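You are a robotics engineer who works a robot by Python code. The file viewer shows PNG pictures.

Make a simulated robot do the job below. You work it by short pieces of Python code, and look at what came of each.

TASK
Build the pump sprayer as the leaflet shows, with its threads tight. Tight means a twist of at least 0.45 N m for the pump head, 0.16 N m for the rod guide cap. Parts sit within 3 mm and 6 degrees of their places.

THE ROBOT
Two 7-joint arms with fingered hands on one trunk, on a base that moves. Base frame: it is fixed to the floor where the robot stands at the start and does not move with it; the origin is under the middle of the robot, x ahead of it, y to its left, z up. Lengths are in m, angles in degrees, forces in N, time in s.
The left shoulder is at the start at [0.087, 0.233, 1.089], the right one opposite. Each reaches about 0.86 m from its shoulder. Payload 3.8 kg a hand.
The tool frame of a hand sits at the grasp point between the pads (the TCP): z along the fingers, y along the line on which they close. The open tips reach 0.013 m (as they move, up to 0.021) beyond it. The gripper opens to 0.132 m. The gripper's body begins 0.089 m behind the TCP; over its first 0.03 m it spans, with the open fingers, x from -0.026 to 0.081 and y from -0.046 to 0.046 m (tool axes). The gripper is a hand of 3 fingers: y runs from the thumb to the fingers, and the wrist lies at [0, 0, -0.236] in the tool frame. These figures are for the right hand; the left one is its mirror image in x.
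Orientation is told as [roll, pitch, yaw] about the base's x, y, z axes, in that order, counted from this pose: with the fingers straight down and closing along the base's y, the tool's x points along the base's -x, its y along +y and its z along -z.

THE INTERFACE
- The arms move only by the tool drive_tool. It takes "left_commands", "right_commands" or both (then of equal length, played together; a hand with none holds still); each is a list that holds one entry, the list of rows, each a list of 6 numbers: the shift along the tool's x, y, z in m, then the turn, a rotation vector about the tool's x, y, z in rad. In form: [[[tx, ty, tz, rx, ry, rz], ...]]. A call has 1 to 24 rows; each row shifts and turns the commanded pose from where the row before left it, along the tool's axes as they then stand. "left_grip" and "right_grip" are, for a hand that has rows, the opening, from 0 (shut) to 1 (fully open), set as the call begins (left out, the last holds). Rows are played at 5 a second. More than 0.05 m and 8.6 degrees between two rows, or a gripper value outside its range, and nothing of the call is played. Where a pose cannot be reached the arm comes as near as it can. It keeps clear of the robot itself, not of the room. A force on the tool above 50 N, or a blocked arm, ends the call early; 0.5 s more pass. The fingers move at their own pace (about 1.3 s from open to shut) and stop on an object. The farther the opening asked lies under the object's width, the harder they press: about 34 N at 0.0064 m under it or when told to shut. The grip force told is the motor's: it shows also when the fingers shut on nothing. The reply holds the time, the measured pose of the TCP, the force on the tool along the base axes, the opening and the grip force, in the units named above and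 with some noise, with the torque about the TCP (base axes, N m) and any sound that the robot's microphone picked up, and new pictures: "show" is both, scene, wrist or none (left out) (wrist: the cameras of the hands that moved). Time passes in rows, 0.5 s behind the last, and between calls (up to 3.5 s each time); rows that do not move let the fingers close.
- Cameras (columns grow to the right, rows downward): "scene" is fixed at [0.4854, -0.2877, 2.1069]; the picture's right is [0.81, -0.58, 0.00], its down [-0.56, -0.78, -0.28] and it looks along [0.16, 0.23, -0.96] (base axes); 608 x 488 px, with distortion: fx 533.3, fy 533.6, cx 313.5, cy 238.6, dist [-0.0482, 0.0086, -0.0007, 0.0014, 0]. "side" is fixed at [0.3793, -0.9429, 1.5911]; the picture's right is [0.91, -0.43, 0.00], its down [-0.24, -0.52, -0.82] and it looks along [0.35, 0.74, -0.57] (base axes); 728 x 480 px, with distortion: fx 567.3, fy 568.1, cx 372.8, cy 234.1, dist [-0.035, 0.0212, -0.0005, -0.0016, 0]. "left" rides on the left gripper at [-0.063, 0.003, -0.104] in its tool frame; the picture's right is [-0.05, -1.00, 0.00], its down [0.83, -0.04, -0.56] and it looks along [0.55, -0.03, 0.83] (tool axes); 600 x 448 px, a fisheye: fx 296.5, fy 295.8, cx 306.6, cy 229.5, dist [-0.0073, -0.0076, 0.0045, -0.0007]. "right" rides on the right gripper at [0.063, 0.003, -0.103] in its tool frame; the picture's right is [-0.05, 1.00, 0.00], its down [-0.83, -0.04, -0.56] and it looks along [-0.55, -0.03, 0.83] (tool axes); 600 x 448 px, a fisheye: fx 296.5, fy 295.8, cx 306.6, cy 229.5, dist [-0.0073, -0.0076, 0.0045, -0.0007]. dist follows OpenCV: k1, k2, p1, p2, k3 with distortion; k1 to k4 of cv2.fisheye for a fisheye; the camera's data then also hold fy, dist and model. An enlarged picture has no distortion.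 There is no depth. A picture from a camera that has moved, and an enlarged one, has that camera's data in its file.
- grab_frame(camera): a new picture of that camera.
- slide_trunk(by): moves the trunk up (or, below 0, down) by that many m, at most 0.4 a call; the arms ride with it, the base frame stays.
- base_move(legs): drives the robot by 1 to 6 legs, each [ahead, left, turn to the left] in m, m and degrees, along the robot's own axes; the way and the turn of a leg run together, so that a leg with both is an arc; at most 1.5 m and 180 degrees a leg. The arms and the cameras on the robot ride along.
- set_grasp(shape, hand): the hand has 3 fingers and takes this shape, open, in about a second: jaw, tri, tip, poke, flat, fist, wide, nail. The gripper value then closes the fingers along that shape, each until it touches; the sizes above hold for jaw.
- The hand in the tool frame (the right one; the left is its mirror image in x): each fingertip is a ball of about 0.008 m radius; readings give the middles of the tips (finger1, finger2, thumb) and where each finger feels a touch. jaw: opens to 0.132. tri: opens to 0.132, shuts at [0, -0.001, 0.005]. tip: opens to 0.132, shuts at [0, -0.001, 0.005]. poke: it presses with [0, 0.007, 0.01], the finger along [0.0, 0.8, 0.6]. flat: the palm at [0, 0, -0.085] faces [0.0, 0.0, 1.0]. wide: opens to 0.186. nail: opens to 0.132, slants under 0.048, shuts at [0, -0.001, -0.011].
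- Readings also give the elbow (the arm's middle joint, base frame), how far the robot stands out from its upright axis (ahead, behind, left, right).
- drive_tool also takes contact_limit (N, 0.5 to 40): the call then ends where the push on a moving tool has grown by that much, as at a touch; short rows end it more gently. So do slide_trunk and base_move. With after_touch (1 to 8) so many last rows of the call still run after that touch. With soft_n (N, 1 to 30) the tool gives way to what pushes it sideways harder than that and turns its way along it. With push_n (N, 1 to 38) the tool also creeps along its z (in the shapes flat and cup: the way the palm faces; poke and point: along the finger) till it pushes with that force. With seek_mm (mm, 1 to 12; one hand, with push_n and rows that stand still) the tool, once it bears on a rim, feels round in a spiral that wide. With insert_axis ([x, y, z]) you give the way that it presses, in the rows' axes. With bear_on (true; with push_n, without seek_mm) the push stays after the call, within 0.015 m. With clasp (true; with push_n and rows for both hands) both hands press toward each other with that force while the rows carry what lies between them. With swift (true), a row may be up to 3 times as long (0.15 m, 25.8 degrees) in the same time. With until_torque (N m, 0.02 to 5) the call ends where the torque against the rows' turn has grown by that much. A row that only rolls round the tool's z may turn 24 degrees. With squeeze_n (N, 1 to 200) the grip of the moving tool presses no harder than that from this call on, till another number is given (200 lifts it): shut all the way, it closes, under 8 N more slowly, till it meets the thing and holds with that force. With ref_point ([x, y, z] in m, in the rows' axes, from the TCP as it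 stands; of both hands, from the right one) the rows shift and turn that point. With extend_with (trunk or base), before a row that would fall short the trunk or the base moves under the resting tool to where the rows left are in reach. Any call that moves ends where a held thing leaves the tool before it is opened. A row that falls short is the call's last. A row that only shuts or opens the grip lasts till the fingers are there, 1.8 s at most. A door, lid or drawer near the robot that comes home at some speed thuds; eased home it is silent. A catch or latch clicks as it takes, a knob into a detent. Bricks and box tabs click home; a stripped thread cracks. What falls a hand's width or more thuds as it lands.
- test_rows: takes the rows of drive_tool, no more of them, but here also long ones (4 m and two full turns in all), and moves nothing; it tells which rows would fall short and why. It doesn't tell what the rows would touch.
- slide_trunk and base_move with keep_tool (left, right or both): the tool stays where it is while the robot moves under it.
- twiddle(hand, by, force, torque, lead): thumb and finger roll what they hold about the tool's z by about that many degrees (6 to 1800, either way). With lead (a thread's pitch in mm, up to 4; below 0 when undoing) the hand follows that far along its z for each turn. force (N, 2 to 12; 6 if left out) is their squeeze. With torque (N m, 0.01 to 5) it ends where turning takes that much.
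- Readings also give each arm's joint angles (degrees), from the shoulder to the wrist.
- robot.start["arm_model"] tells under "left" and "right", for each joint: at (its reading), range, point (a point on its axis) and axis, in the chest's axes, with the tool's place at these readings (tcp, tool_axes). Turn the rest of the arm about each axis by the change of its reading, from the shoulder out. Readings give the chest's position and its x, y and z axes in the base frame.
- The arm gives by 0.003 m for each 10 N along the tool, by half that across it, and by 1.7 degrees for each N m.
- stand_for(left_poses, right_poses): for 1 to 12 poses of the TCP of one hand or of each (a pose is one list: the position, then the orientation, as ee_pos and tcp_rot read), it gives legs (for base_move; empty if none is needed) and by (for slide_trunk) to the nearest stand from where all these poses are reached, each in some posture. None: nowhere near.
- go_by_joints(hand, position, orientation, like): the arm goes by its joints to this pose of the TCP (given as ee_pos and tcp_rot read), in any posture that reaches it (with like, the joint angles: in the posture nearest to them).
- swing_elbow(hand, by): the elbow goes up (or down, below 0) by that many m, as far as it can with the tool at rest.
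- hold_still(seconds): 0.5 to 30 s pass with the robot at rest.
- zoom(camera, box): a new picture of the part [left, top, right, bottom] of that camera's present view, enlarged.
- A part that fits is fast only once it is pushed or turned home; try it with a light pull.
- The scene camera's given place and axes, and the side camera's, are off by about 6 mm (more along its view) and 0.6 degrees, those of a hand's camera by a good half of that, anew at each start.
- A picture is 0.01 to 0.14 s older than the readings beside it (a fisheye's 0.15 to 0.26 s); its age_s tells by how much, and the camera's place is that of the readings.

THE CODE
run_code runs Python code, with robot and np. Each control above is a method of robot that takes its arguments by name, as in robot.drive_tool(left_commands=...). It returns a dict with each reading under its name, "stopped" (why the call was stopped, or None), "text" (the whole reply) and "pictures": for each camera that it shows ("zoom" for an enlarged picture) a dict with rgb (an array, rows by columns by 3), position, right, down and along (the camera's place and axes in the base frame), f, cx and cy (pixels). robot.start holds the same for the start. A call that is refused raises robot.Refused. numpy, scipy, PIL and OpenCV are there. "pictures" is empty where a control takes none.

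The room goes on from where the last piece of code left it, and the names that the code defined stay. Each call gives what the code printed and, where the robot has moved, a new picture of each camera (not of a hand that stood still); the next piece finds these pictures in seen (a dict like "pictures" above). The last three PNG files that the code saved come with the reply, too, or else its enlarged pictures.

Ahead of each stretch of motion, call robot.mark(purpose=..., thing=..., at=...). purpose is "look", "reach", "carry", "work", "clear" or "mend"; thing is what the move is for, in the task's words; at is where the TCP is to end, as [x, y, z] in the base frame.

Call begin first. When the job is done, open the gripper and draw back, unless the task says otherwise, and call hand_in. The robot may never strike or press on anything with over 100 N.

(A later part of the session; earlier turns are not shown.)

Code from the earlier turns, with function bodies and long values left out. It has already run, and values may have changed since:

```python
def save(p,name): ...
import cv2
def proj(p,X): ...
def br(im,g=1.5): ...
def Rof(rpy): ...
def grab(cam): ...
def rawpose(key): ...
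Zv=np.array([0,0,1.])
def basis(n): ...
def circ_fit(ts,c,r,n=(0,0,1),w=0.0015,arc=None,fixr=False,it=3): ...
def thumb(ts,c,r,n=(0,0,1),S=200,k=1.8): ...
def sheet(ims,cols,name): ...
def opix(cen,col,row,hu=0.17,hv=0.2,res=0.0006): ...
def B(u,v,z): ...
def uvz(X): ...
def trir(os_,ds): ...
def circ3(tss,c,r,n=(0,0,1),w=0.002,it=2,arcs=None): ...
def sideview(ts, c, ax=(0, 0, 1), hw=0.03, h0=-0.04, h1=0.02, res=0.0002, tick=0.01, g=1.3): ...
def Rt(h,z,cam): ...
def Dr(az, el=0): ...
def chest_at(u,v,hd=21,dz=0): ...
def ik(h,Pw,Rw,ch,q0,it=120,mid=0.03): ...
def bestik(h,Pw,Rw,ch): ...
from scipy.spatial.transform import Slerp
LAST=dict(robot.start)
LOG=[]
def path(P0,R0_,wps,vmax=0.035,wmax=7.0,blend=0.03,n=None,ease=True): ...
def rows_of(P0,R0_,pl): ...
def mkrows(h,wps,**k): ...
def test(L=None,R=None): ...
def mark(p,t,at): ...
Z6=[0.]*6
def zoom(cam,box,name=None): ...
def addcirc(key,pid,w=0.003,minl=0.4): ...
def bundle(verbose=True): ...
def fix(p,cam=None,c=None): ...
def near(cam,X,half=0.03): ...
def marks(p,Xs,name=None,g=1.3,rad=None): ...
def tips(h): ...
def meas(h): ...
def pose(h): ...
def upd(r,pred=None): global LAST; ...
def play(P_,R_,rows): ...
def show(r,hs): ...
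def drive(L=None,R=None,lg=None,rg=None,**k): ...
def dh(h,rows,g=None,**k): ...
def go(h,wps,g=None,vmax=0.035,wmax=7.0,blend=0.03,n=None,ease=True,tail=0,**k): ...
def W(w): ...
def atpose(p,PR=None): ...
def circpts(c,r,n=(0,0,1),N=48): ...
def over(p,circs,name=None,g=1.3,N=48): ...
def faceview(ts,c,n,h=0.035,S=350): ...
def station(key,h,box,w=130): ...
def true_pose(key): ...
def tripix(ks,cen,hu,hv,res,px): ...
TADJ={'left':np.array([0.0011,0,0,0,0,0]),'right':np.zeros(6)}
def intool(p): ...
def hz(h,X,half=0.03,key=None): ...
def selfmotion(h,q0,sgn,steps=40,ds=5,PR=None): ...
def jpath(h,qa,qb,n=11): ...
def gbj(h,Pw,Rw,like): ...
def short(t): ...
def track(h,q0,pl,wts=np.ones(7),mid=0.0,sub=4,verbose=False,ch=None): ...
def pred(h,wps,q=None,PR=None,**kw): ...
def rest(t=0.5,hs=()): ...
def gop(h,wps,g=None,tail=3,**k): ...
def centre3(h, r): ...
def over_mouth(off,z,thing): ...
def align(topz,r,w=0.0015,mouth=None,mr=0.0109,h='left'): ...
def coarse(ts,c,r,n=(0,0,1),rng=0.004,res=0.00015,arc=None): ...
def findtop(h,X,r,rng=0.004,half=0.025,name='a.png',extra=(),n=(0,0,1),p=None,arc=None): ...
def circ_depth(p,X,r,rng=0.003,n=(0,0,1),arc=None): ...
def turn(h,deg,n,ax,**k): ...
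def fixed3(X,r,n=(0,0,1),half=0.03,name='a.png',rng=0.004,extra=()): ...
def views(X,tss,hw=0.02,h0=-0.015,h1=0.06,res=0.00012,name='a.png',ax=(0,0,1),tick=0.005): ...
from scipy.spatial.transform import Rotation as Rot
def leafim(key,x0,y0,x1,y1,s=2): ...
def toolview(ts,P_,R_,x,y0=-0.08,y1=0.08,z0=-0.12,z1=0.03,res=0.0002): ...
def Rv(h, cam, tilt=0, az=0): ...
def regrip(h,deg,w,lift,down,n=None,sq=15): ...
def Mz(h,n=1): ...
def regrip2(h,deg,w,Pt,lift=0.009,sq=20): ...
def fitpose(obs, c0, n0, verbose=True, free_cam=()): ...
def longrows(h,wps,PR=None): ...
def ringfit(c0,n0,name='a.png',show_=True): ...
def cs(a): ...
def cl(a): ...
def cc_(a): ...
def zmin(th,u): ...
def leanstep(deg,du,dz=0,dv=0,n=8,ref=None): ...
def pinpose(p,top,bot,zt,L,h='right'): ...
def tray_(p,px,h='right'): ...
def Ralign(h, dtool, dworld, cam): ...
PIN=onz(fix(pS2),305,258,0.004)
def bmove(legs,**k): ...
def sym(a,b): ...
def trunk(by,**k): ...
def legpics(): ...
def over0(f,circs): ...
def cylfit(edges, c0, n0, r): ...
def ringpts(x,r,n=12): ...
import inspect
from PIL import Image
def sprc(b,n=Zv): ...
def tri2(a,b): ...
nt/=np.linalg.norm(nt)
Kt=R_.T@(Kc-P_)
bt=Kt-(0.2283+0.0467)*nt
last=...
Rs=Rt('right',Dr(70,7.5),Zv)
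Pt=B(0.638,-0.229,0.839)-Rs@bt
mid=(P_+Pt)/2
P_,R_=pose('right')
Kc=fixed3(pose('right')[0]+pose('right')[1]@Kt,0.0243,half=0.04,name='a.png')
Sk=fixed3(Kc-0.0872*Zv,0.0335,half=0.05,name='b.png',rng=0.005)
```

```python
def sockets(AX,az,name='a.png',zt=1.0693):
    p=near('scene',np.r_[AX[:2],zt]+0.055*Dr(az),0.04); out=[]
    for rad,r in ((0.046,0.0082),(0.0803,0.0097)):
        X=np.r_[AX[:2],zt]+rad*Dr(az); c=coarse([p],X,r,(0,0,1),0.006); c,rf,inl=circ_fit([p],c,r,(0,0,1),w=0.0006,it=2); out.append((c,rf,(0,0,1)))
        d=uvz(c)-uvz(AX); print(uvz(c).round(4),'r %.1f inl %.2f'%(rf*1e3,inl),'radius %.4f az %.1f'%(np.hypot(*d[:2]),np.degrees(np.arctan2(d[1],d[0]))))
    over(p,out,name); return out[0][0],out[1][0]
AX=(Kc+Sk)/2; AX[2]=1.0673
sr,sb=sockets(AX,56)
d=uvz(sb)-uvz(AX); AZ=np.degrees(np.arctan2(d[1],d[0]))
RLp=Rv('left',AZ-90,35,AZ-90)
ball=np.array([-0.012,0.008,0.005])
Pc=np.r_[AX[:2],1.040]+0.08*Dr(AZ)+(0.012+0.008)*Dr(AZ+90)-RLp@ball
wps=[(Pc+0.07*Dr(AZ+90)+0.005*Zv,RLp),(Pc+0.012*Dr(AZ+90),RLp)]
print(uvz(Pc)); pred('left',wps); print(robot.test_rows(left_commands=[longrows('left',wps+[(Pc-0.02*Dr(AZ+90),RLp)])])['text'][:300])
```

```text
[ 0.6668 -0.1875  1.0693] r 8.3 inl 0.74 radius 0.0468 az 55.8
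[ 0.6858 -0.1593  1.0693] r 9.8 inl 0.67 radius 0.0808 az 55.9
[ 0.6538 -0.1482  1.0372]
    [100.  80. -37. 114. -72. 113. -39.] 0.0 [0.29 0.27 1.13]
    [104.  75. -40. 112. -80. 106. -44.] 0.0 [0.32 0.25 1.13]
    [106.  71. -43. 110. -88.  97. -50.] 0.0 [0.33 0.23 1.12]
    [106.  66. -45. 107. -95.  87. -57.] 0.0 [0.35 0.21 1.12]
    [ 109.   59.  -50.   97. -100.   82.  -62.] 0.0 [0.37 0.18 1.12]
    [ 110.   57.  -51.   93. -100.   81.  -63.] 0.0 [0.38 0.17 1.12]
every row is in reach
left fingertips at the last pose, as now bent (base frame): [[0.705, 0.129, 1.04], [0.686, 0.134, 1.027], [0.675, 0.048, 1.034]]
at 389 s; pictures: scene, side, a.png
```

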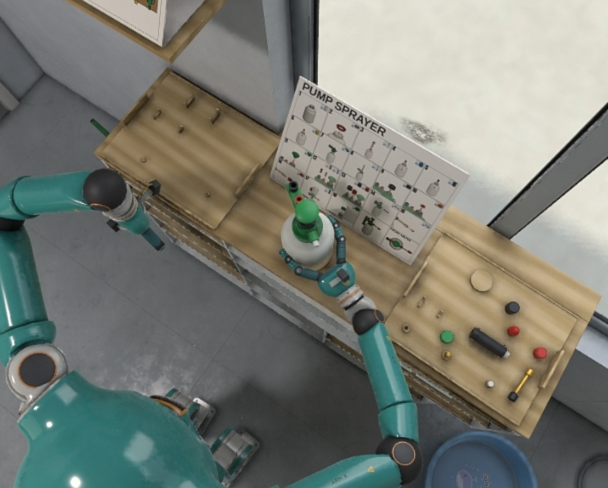

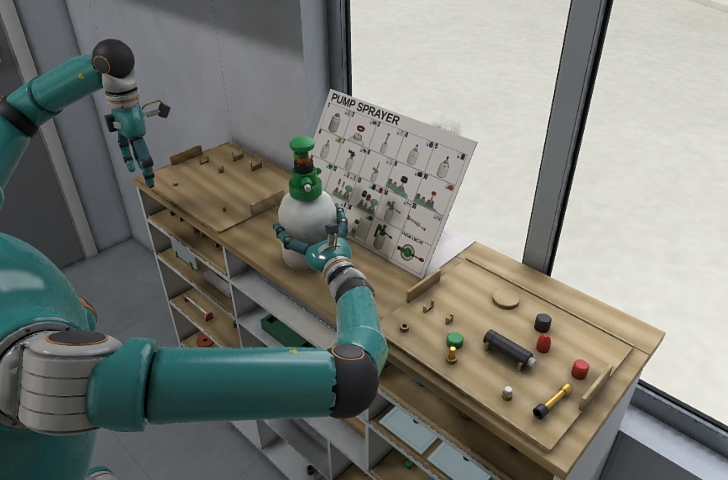

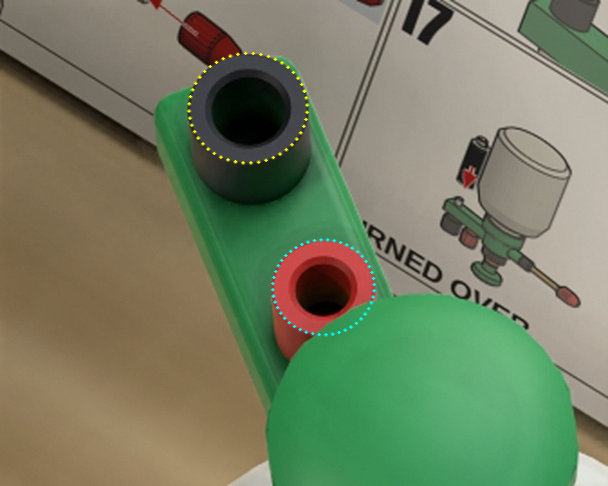

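```python
mark('mend','pump head: re-check that it is tight after the fall',Pc)
gop('left',wps,g=W(0.003),vmax=0.04,tail=2)
r0=rest(0.5,['left','right']); M0=uvz(LAST['right_moment']); F0=uvz(LAST['left_mean force'])
go('left',[(Pc-0.012*Dr(AZ+90),RLp)],vmax=0.002,ease=False,contact_limit=7.5)
rest(0.5,['left','right'])
F=uvz(LAST['left_mean force'])-F0; print('left dF',F,'tangential',F@uvz(Dr(AZ+90)),'right dM',uvz(LAST['right_moment'])-M0)
```

```text
left t 391.2 uvz [ 0.6441 -0.1415  1.0373] rot [0.1, -34.9, -13.1] F [ 0.5 -0.3  0.1] M [-0.02 -0.03  0.  ] w 0.0046 g 4.7 q [110.0, 56.8, -50.2, 93.6, -100.8, 81.8, -62.9]
  | left_mean force: [0.54, 0.07, -0.21]
  | right_mean force: [-0.27, -0.13, -0.54]
  | right_touch: [[0.0119, 0.0601, 0.0052], [-0.0107, 0.0597, 0.002], [0.0003, -0.0602, -0.0029]]
left t 391.7 uvz [ 0.6441 -0.1415  1.0373] rot [0.1, -34.9, -13.1] F [ 1.1  0.6 -0.3] M [-0.02  0.04  0.01] w 0.0028 g 0.1 q [110.0, 56.8, -50.2, 93.6, -100.8, 81.8, -62.9]
right t 391.7 uvz [ 0.6401 -0.2262  0.9359] rot [179.3, 82.2, 90.3] F [-0.4 -0.1 -0.8] M [ 0.   -0.04 -0.01] w 0.1139 g 34.0 q [88.3, 58.5, -77.0, 85.7, 39.8, 33.8, 128.3]
  | left_mean force: [-0.23, -0.15, 0.14]
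  | right_mean force: [-0.18, 0.37, -0.89]
  | right_touch: [[0.0126, 0.0602, 0.0055], [-0.0112, 0.06, 0.002], [-0.0003, -0.06, -0.0031]]
STOPPED: stopped in row 12 (left hand): the force on the tool changed by as much as was asked; the commanded pose now lies on the row's line, as far along as the tool got
left t 394.8 uvz [ 0.6597 -0.1518  1.0377] rot [0.1, -34.9, -13.1] F [-2.8  2.2  0.3] M [ 0.03  0.01 -0.03] w 0.0026 g 0.1 q [111.3, 53.9, -51.1, 88.7, -101.6, 81.3, -64.8]
  | left_touch: [[-0.0158, 0.0093, 0.015], -, -]
  | right_touch: [[0.0121, 0.0597, 0.0052], [-0.0117, 0.0598, 0.0022], [0.0005, -0.0605, -0.0027]]
  | stopped in row 12 (left hand): the force on the tool changed by as much as was asked; the commanded pose now lies on the row's line, as far along as the tool got
left t 395.3 uvz [ 0.6596 -0.1519  1.0378] rot [0.1, -34.9, -13.0] F [-3.1  1.7 -1.3] M [0.   0.04 0.02] w 0.0034 g 0.1 q [111.3, 53.8, -51.1, 88.8, -101.6, 81.4, -64.6]
right t 395.3 uvz [ 0.6429 -0.228   0.9372] rot [-172.0, 82.2, 97.6] F [ 2.  -1.4  0. ] M [ 0.09  0.1  -0.21] w 0.1136 g 34.2 q [87.5, 58.7, -75.8, 86.6, 41.3, 32.1, 127.6]
  | left_mean force: [-2.71, 0.41, -0.17]
  | left_touch: [[-0.0153, 0.0104, 0.015], -, -]
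  | right_mean force: [1.91, -0.3, 0.05]
  | right_touch: [[0.0124, 0.06, 0.0044], [-0.011, 0.0601, 0.0024], [-0.0002, -0.0593, -0.003]]
left dF [-2.1146  1.4116 -0.31  ] tangential 2.542393000782818 right dM [ 0.0889  0.148  -0.2   ]
at 395 s; pictures: scene, right, left, side
```

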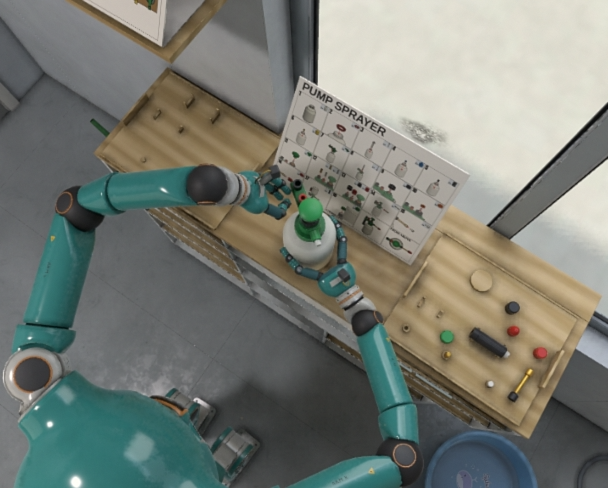

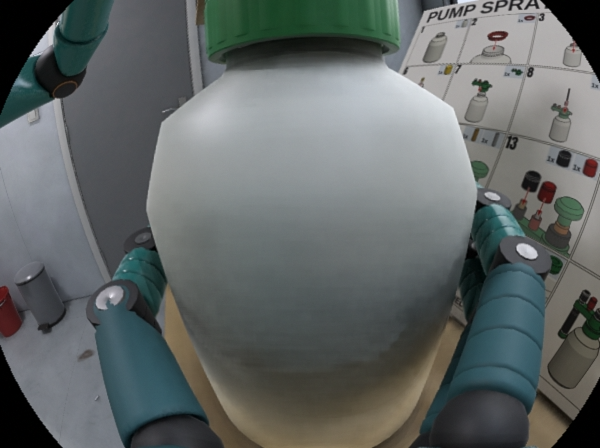

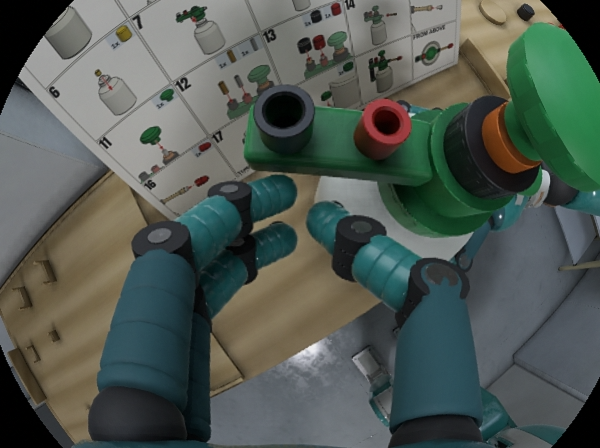

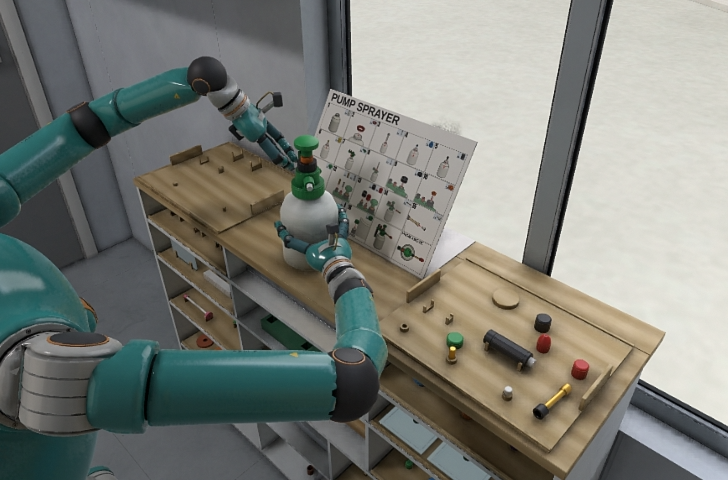

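```python
print(LAST['left_fingertips'])
def skirtpic():
    P_,R_=pose('right'); return zoom('right',[200,0,410,80])
s0=skirtpic()
for i in range(4):
    P_,R_=pose('left')
    go('left',[(P_-0.003*Dr(AZ+90),RLp)],vmax=0.001,ease=False,tail=3)
    F=uvz(LAST['left_mean force']); Ft=F@uvz(Dr(AZ+90)); print('tangential %.1f N -> %.2f N m'%(Ft,Ft*0.08),'right M',uvz(LAST['right_moment']).round(2))
    if Ft>6.6: break
s1=skirtpic()
Image.fromarray(np.vstack([br(s0['rgb']),br(s1['rgb'])])).save('a.png')
```

```text
[[-0.011, 0.0109, 0.0053], [0.0127, 0.009, 0.0055], [0.0006, -0.0098, 0.0047]]
left t 396.8 uvz [ 0.6618 -0.1536  1.0382] rot [0.2, -35.0, -13.0] F [-3.1  3.2  1.6] M [-0.03 -0.05  0.02] w 0.0027 g 0.0 q [111.4, 53.5, -51.2, 88.3, -101.8, 81.3, -64.9]
  | left_mean force: [-4.39, 1.46, 1.28]
  | left_touch: [[-0.015, 0.0071, 0.0151], -, -]
  | right_mean force: [3.28, -0.68, 0.24]
  | right_touch: [[0.0124, 0.0609, 0.0054], [-0.0109, 0.0599, 0.0018], [0.0001, -0.0585, -0.0027]]
tangential 4.6 N -> 0.37 N m right M [ 0.07  0.25 -0.31]
left t 398.1 uvz [ 0.664  -0.1551  1.039 ] rot [-0.1, -35.3, -13.1] F [-3.7  3.9  2. ] M [ 0.03 -0.02  0.07] w 0.0031 g 0.0 q [111.4, 53.3, -51.1, 87.7, -101.8, 80.9, -65.2]
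  | left_mean force: [-5.33, 2.44, 1.87]
  | left_touch: [[-0.0164, 0.008, 0.0145], -, -]
  | right_mean force: [4.21, -1.75, 1.1]
  | right_touch: [[0.0121, 0.0607, 0.0046], [-0.0113, 0.0606, 0.0018], [-0.0002, -0.0591, -0.0026]]
tangential 5.7 N -> 0.46 N m right M [ 0.15  0.34 -0.42]
left t 399.6 uvz [ 0.666  -0.1563  1.0396] rot [-0.2, -35.3, -13.1] F [-5.1  4.4  1. ] M [-0.04 -0.04  0.08] w 0.0027 g 0.1 q [111.7, 52.9, -51.2, 86.9, -101.8, 80.9, -65.6]
  | left_mean force: [-6.66, 2.52, 2.33]
  | left_touch: [[-0.0157, 0.0074, 0.0148], -, -]
  | right_mean force: [5.51, -1.07, 1.24]
  | right_touch: [[0.0123, 0.0614, 0.0044], [-0.0119, 0.0611, 0.0025], [-0.0004, -0.0592, -0.003]]
tangential 7.1 N -> 0.56 N m right M [ 0.22  0.45 -0.56]
at 400 s; pictures: scene, right, left, side, a.png
```

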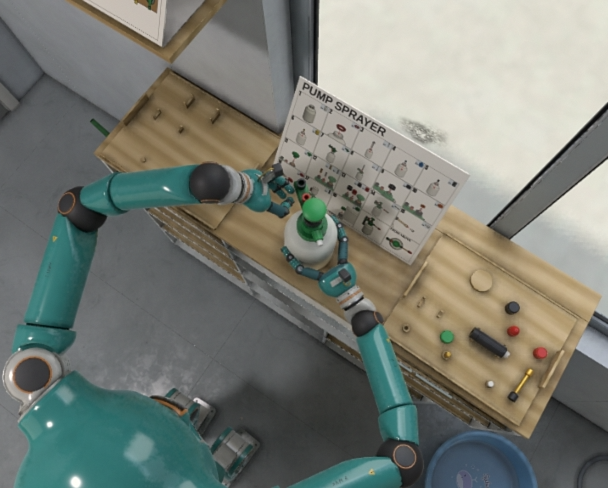

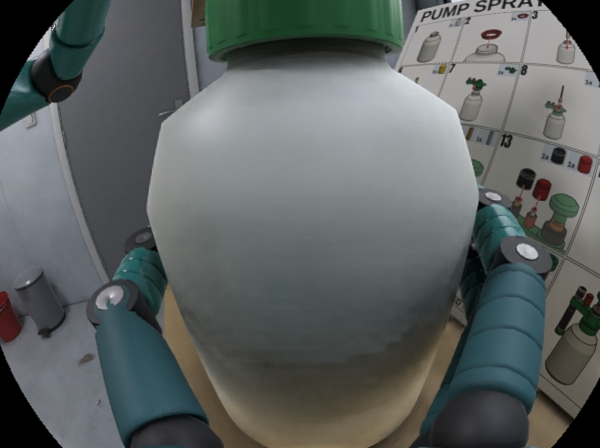

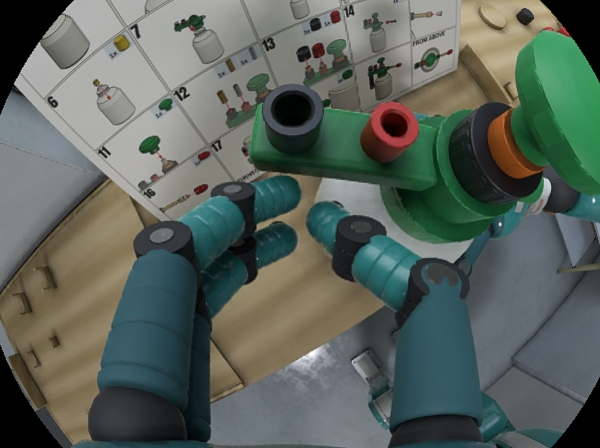

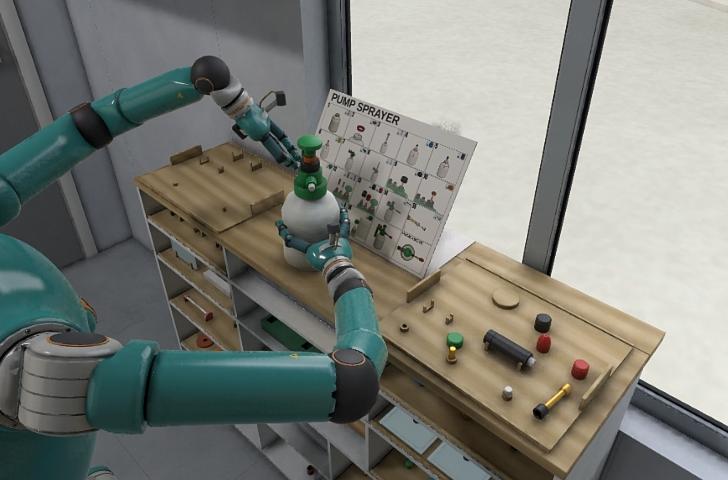

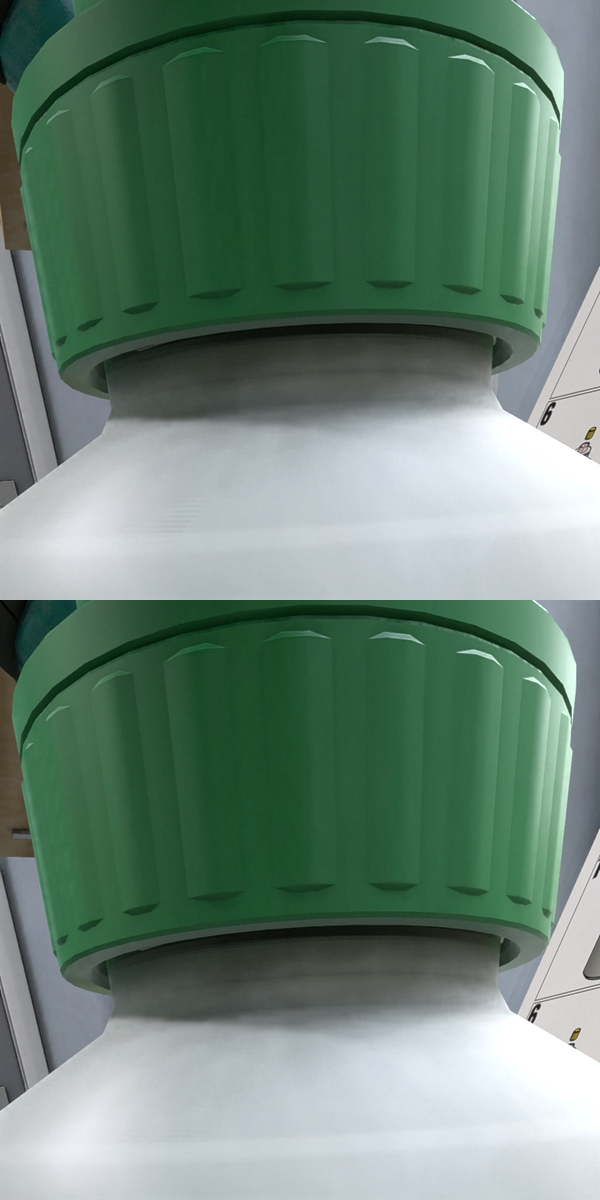

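```python
P_,R_=pose('left')
PLp=B(0.47,0.03,1.03); RLv=Rv('left',10,8,0)
mark('clear','pump head',PLp)
gop('left',[(P_+0.02*Dr(AZ+90),RLp,0.008),(P_+0.07*Dr(AZ+90),RLp),(PLp,RLv)],g=W(0.02),vmax=0.04,tail=2)
rest(0.5,['right'])
Kc=fixed3(Kc,0.0243,half=0.04,name=None); Sk=fixed3(Kc-0.0872*Zv,0.0335,half=0.05,name=None,rng=0.005); print(uvz(Kc-Sk))
P_,R_=pose('right')
wr=[(P_-0.03*Dr(70)+0.005*Zv,Rt('right',Dr(70,0),Zv)),(P_-0.10*Dr(70)+0.02*Zv,Rt('right',Dr(68,-14),Zv)),(B(0.50,-0.42,1.0),Rt('right',Dr(45,-50),Zv)),(B(0.45,-0.46,1.02),Rv('right',20,12,20))]
pred('right',wr); print(robot.test_rows(right_commands=[longrows('right',wr)])['text'][:300])
print(uvz(PIN))
```

```text
left t 402.8 uvz [0.4725 0.0283 1.028 ] rot [-1.3, -7.7, 30.9] F [-0.8  0.1  0.8] M [-0.01  0.03  0.02] w 0.0197 g 0.2 q [113.0, 82.7, -52.2, 113.7, -74.7, 105.1, -19.1]
  | left_mean force: [-0.28, 0.48, 0.01]
  | right_mean force: [0.08, -0.27, -2.75]
  | right_touch: [[0.0127, 0.0601, 0.0053], [-0.011, 0.0599, 0.0023], [0.0005, -0.0593, -0.0028]]
right t 403.3 uvz [ 0.643  -0.2284  0.937 ] rot [-174.7, 82.3, 95.3] F [ 0.2  0.2 -3. ] M [-0.05 -0.08  0.  ] w 0.1135 g 33.9 q [88.3, 59.2, -75.9, 87.0, 40.9, 32.1, 127.9]
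  | left_mean force: [-0.08, -0.38, -0.12]
  | right_mean force: [0.29, -0.45, -2.17]
  | right_touch: [[0.0119, 0.0598, 0.0044], [-0.0113, 0.0597, 0.0022], [0.0005, -0.0597, -0.0029]]
fixed [ 0.6453 -0.2284  1.114 ] [0.3, 0.3] [(np.float64(24.23), np.float64(0.4)), (np.float64(24.25), np.float64(0.62))]
fixed [ 0.6439 -0.2288  1.0289] [0.52, 0.52] [(np.float64(33.32), np.float64(0.49)), (np.float64(33.42), np.float64(0.54))]
[0.0015 0.0004 0.0851]
    [ 91.  63. -79.  89.  40.  31. 131.] 0.0 [ 0.35 -0.65  1.02]
    [ 116.   82. -103.  104.   25.   23.  155.] 0.0 [ 0.3  -0.7   1.14]
    [ 153.   89. -139.  122.   26.    6.  164.] 0.0213 [ 0.24 -0.71  1.22]
    [ 165.  101. -128.  128.  105.  -43.   98.] 0.0 [ 0.19 -0.74  1.2 ]
    [ 159.   98. -113.  127.  107.  -66.  116.] 0.0 [ 0.2  -0.73  1.22]
    [ 154.   93. -103.  123.  112.  -83.  128.] 0.0 [ 0.22 -0.71  1.23]
    [ 154.   93. -103.  123.  112.  -83.  128.] 0.0 [ 0.22 -0.71  1.23]
right hand would fall short: row 3, 4 (row 3: joint 3, 7 at its end (1 is at the shoulder); short by 0.084 m and 24.0 degrees; another posture of the arm reaches the last pose; with extend_with the robot looks for a place from which the rows are in reach)
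right fingertips at the last pose, as now be
[-0.1511  0.4842  0.004 ]
at 403 s; pictures: scene, right, left, side, 1161_zoom.png, 1163_zoom.png, 1165_zoom.png
```

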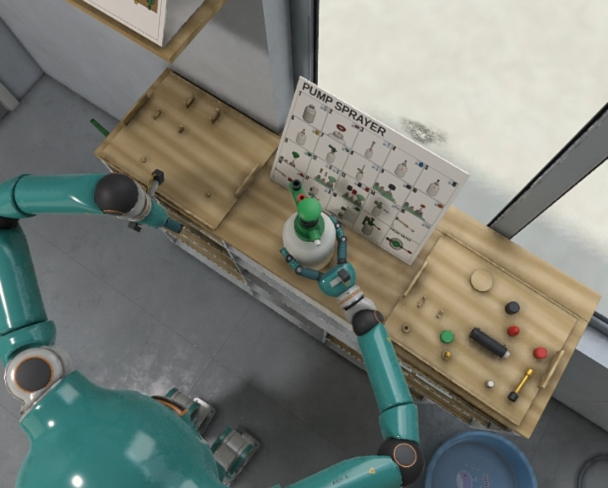

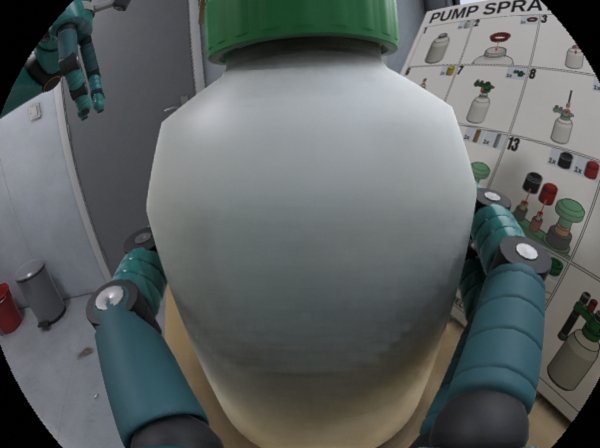

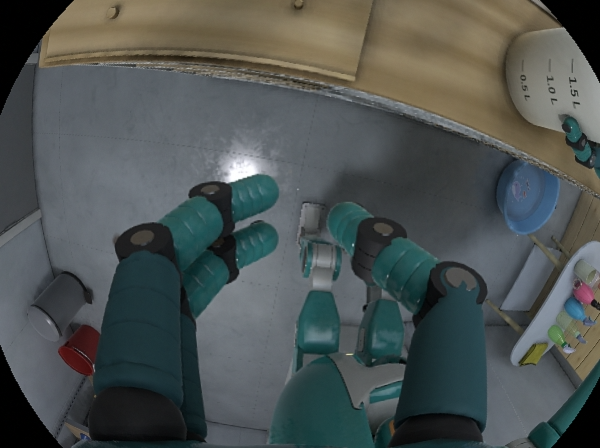

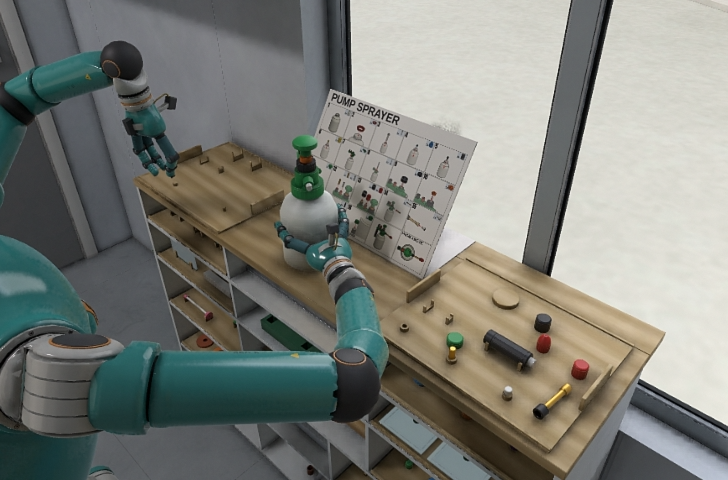

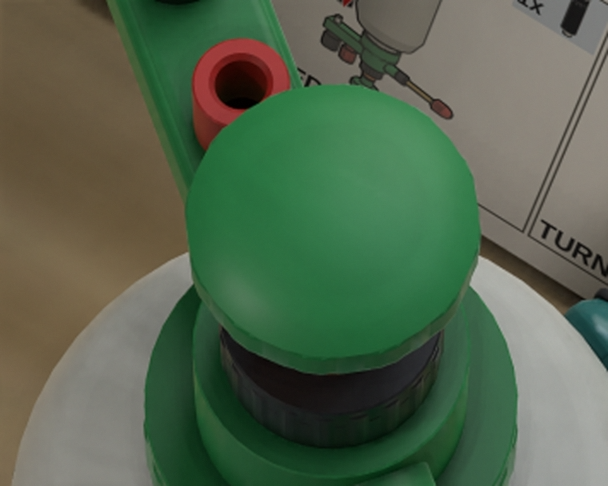

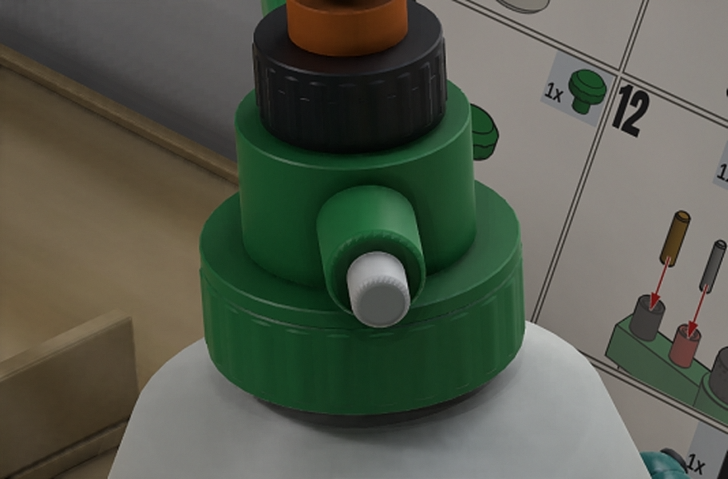

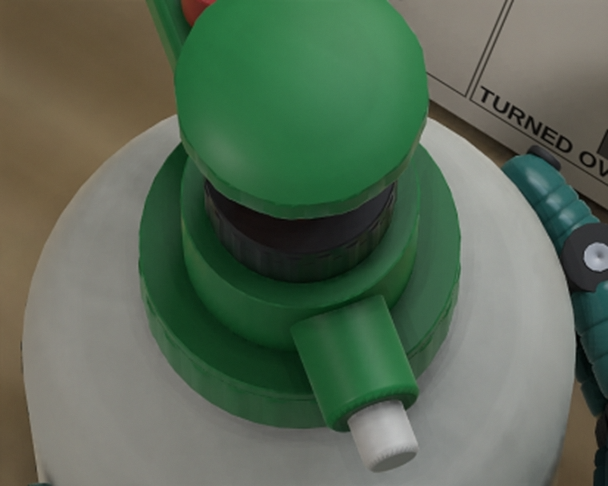

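```python
P_,R_=pose('right')
Pout=P_-0.105*Dr(70)+0.022*Zv
mark('clear','pump sprayer',Pout)
go('right',[(P_-0.0018*Zv,None)],n=2,ease=False)
dh('right',[Z6,Z6,Z6],1.0)
P_,R_=pose('right')
wr=[(P_-0.02*Dr(70)+0.006*Zv,Rt('right',Dr(70,4),Zv),0.012),(P_-0.06*Dr(70)+0.014*Zv,Rt('right',Dr(70,-1),Zv),0.02),(Pout,Rt('right',Dr(66,-4),Zv))]
gop('right',wr,vmax=0.025,tail=2)
Kc=fixed3(Kc,0.0243,half=0.04,name='a.png'); Sk=fixed3(Kc-0.0872*Zv,0.0335,half=0.05,name=None,rng=0.005); print(uvz(Kc-Sk))
```

```text
right t 403.7 uvz [ 0.6429 -0.2285  0.9361] rot [-175.2, 82.3, 94.9] F [-0.4 -0.6  0.2] M [-0.04 -0.15 -0.03] w 0.1135 g 34.3 q [88.2, 59.2, -75.9, 86.9, 40.9, 32.3, 127.9]
  | right_touch: [[0.0114, 0.0599, 0.0049], [-0.0108, 0.0603, 0.0021], [-0.0001, -0.0603, -0.0029]]
right t 405.4 uvz [ 0.6426 -0.2284  0.936 ] rot [-173.8, 82.3, 96.2] F [-0.  -0.1 -0.3] M [0.01 0.01 0.02] w 0.1313 g 0.0 q [88.2, 59.1, -75.9, 86.8, 40.9, 32.3, 128.0]
  | left_mean force: [0.04, -0.02, -0.08]
  | right_mean force: [0.03, -0.03, 0.07]
right t 407.3 uvz [ 0.6065 -0.3269  0.9588] rot [-0.7, 86.1, -93.6] F [-0.2 -0.5 -0.8] M [-0.02  0.02 -0.01] w 0.132 g 0.1 q [94.4, 80.4, -84.4, 101.9, 36.0, 28.3, 138.1]
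  | left_mean force: [0.15, -0.33, -0.08]
  | right_mean force: [-0.39, -0.36, 0.11]
fixed [ 0.6426 -0.2278  1.1145] [0.16, 0.16] [(np.float64(24.13), np.float64(0.65)), (np.float64(24.03), np.float64(0.72))]
fixed [ 0.6412 -0.2294  1.0284] [0.57, 0.57] [(np.float64(33.37), np.float64(0.6)), (np.float64(33.37), np.float64(0.43))]
[0.0014 0.0016 0.0861]
at 407 s; pictures: scene, right, side, a.png
```

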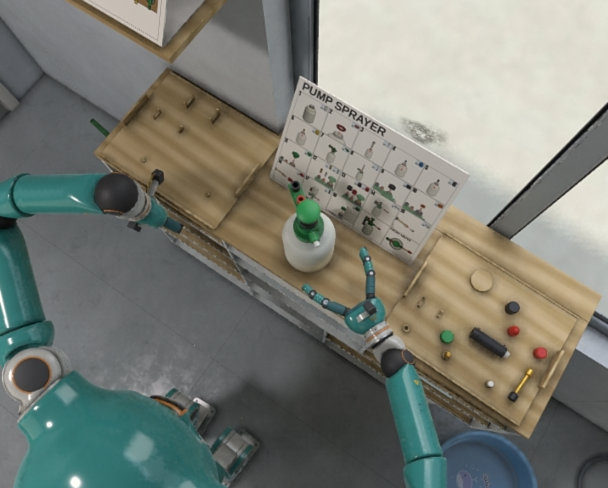

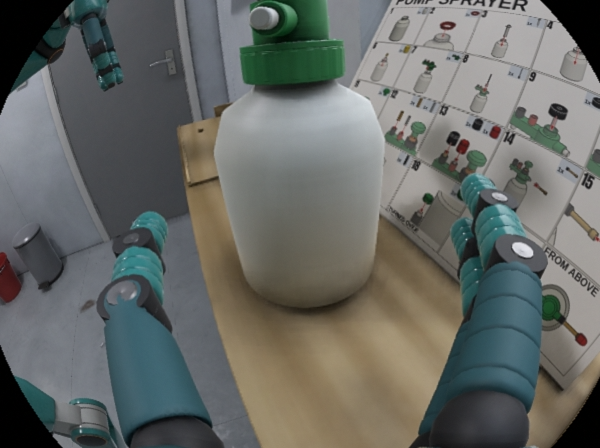

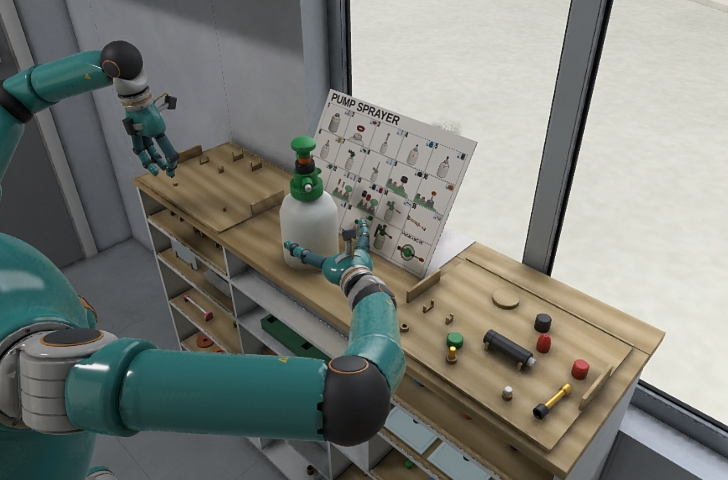

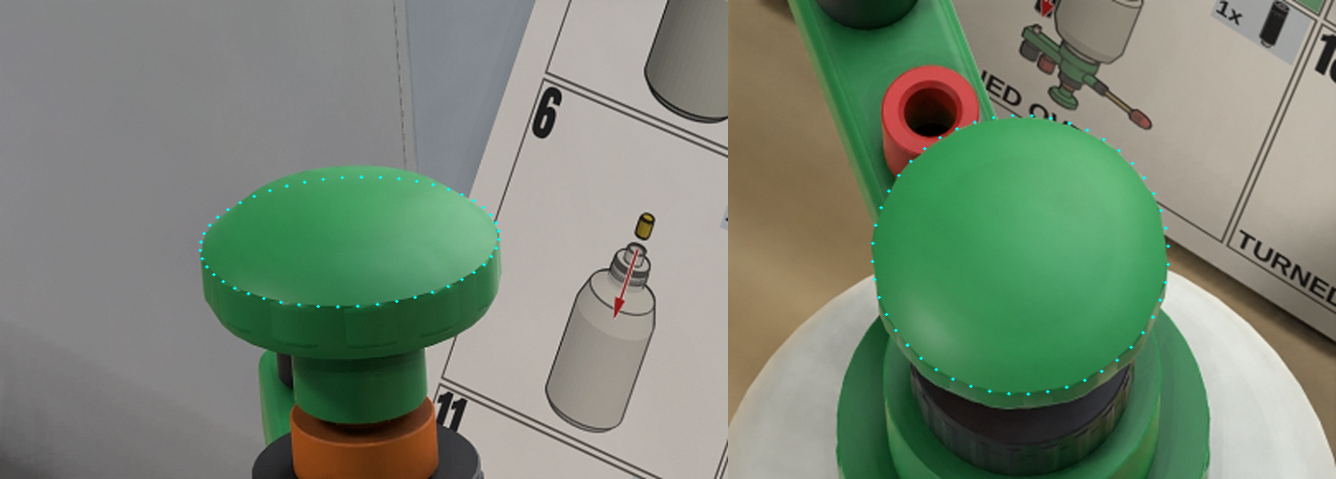

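```python
p=near('scene',PIN,0.06); save(p,'a.png'); f=fix(p); print(proj(f,PIN))
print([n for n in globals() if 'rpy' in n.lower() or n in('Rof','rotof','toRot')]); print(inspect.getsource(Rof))
def rpy_of(R_):
    R0=np.diag([-1.,1,-1]); return [float(a) for a in Rot.from_matrix(R_@R0.T).as_euler('xyz',degrees=True)]
print(rpy_of(pose('left')[1]),LAST['left_tcp_rot'])
RP=Rv('left',18)
r=robot.stand_for(left_poses=[[float(a) for a in PIN+h*Zv]+rpy_of(RP) for h in (0.008,0.08,0.2)]); print(r['text'])
```

```text
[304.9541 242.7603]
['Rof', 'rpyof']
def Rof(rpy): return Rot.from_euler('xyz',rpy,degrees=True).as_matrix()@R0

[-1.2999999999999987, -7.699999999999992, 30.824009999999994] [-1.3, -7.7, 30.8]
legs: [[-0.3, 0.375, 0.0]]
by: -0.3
at 407 s; pictures: scene, side, a.png
```

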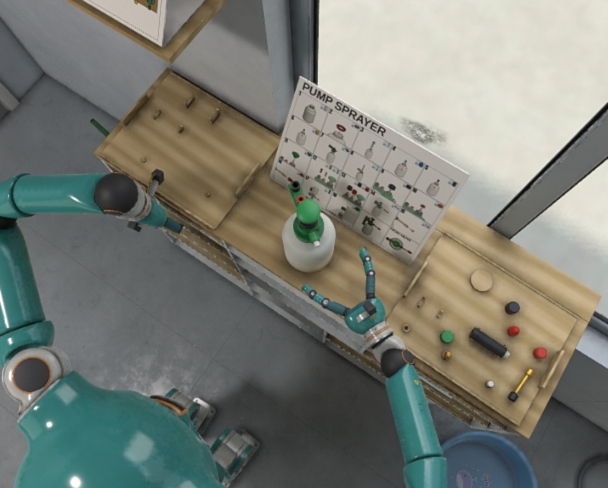

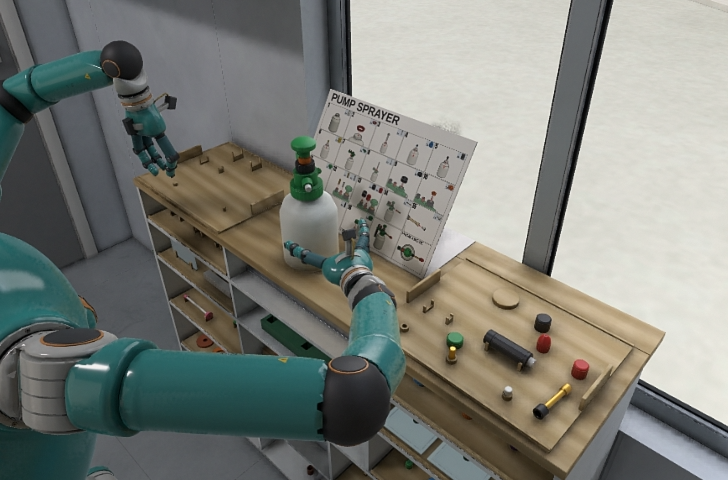

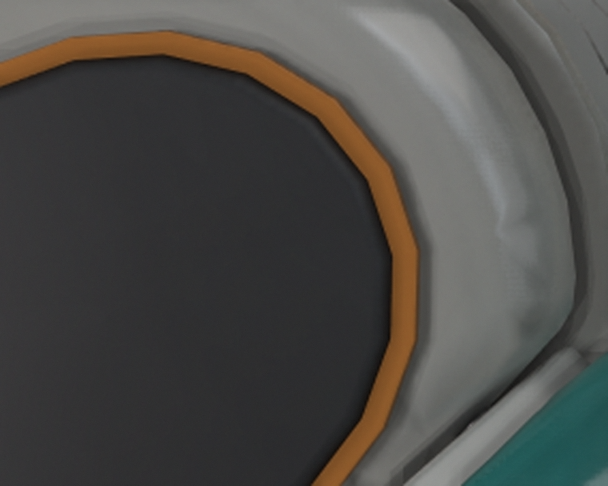

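```python
p=atpose(grab('left')); p['sc']=TADJ['left']; f=fix(p)
im=br(p['rgb'],1.4).copy(); im=cv2.resize(im,None,fx=2,fy=2,interpolation=cv2.INTER_CUBIC)
for u in np.arange(-2,0.6,0.5):
    for v in np.arange(-1.5,2.1,0.5):
        q=proj(f,B(u,v,0))*2
        if 0<q[0]<1200 and 0<q[1]<896: cv2.circle(im,(int(q[0]),int(q[1])),3,(255,255,0),-1); cv2.putText(im,'%.1f,%.1f'%(u,v),(int(q[0])+4,int(q[1])),0,0.35,(255,0,0),1)
Image.fromarray(im).save('a.png')
```

```text
at 407 s; pictures: a.png
```

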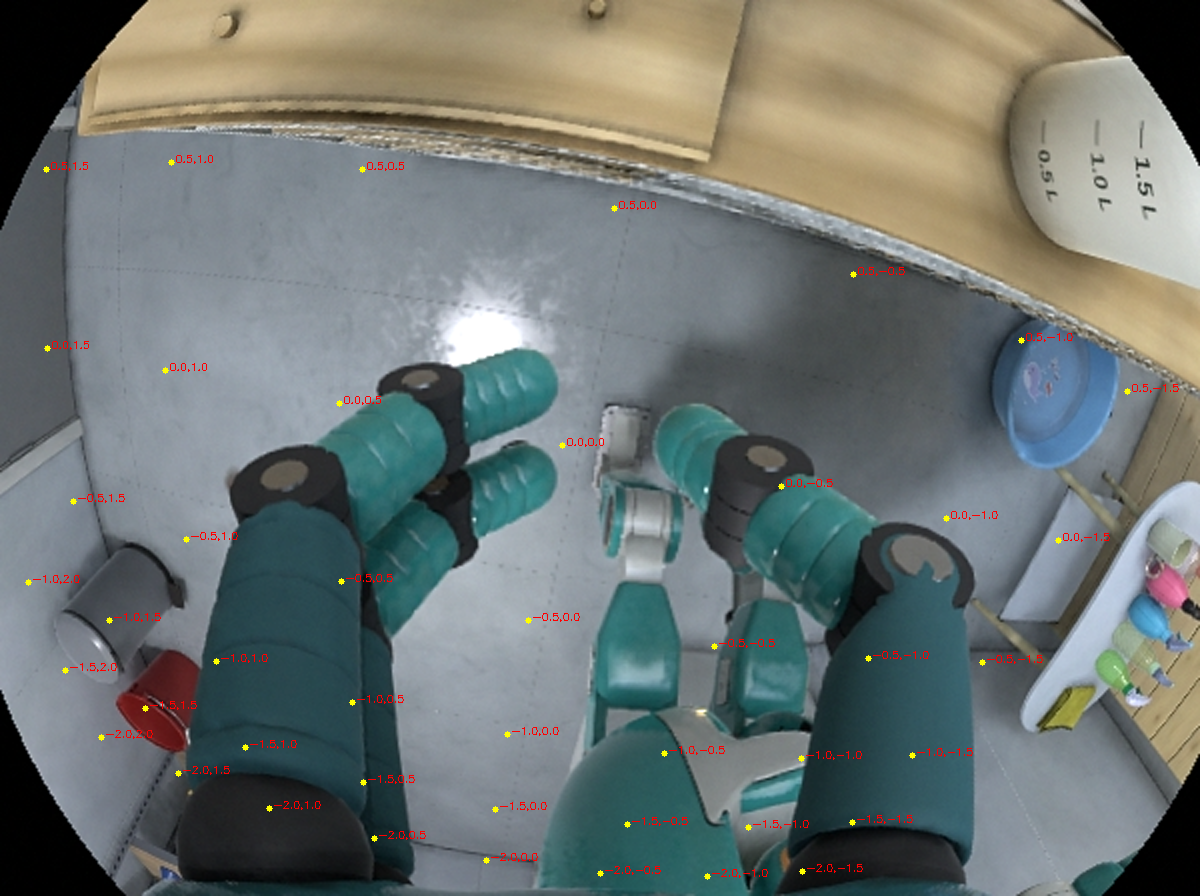

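```python
mark('mend','steel pin on the floor',PIN+0.008*Zv)
bmove([[-0.2,0,0],[-0.2,0.385,0]])
p=near('scene',PIN,0.06); save(p,'a.png'); f=fix(p); print(proj(f,PIN))
```

```text
STOPPED: stopped in leg 2: the robot was blocked (the scanner: something stands in the base's way); the commanded pose is now the measured one
left t 413.7 uvz [0.2231 0.1149 1.0289] rot [-1.3, -7.7, 30.9] F [-0.2 -0.6  0.6] M [ 0.03 -0.01 -0.02] w 0.0197 g 0.0 q [111.9, 82.6, -52.5, 113.9, -75.2, 104.3, -19.3]
right t 413.7 uvz [ 0.3585 -0.2409  0.9586] rot [-0.9, 86.2, -93.6] F [ 0.1 -1.4 -0.9] M [-0.03 -0.03  0.01] w 0.132 g 0.2 q [94.4, 80.3, -84.4, 101.7, 36.0, 28.4, 138.1]
  | stops so far: 1
  | stopped in leg 2: the robot was blocked (the scanner: something stands in the base's way); the commanded pose is now the measured one
base uv [-0.238 -0.13 ] 20.9 stands out [0.679, 0.28, 0.552, 0.569]
[304.9541 242.7603]
at 414 s; pictures: scene, right, left, side, a.png
```

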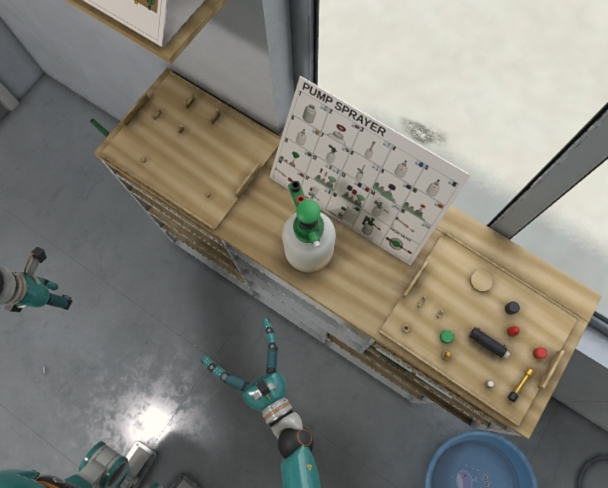

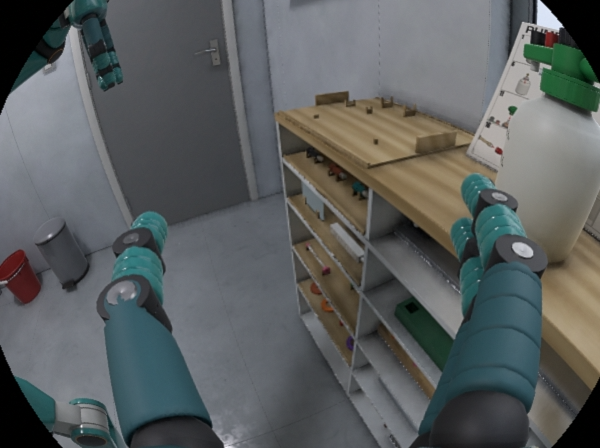

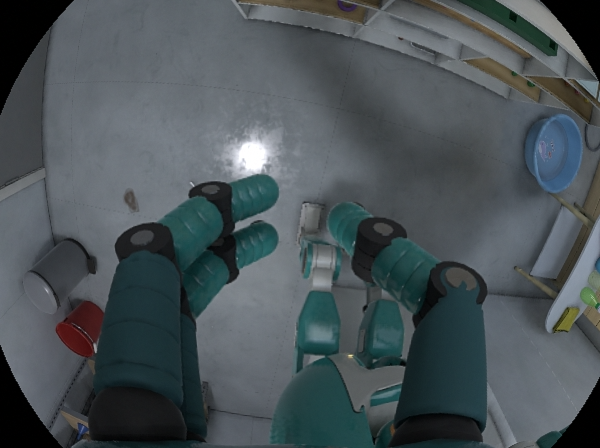

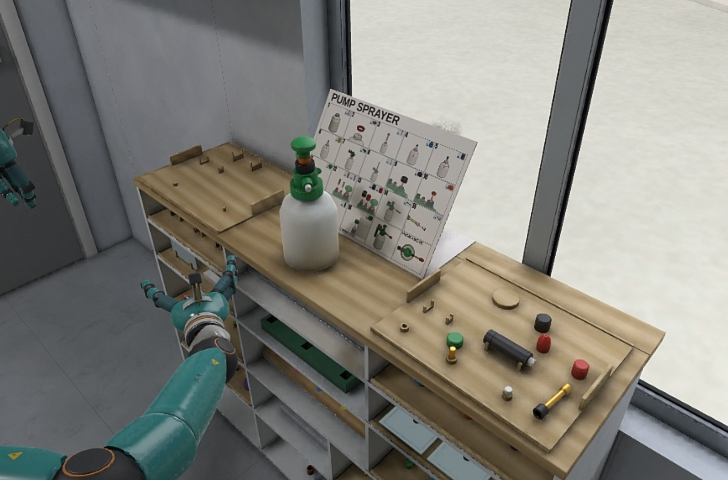

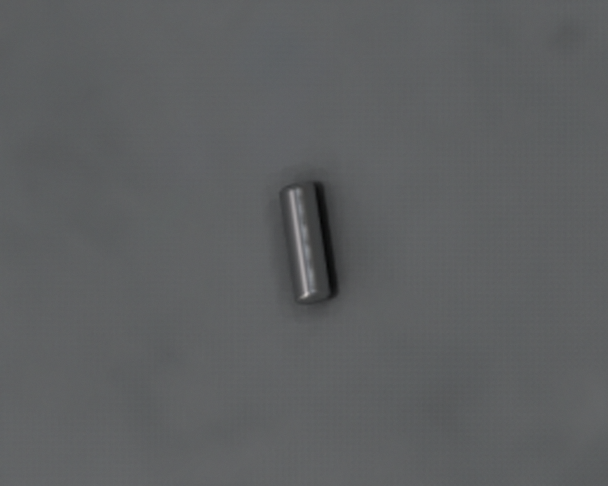

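```python
p=atpose(zoom('left',[150,148,600,448])); p['sc']=TADJ['left']; f=fix(p)
im=br(p['rgb'],1.4).copy(); im=cv2.resize(im,None,fx=2,fy=2,interpolation=cv2.INTER_CUBIC)
for u in np.arange(-2,0.1,0.25):
    for v in np.arange(-1.5,1.1,0.25):
        q=proj(f,B(u,v,0))*2
        if 0<q[0]<im.shape[1] and 0<q[1]<im.shape[0]: cv2.circle(im,(int(q[0]),int(q[1])),3,(255,255,0),-1); cv2.putText(im,'%.2g,%.2g'%(u,v),(int(q[0])+4,int(q[1])),0,0.33,(255,0,0),1)
Image.fromarray(im).save('a.png')
```

```text
at 414 s; pictures: a.png
```

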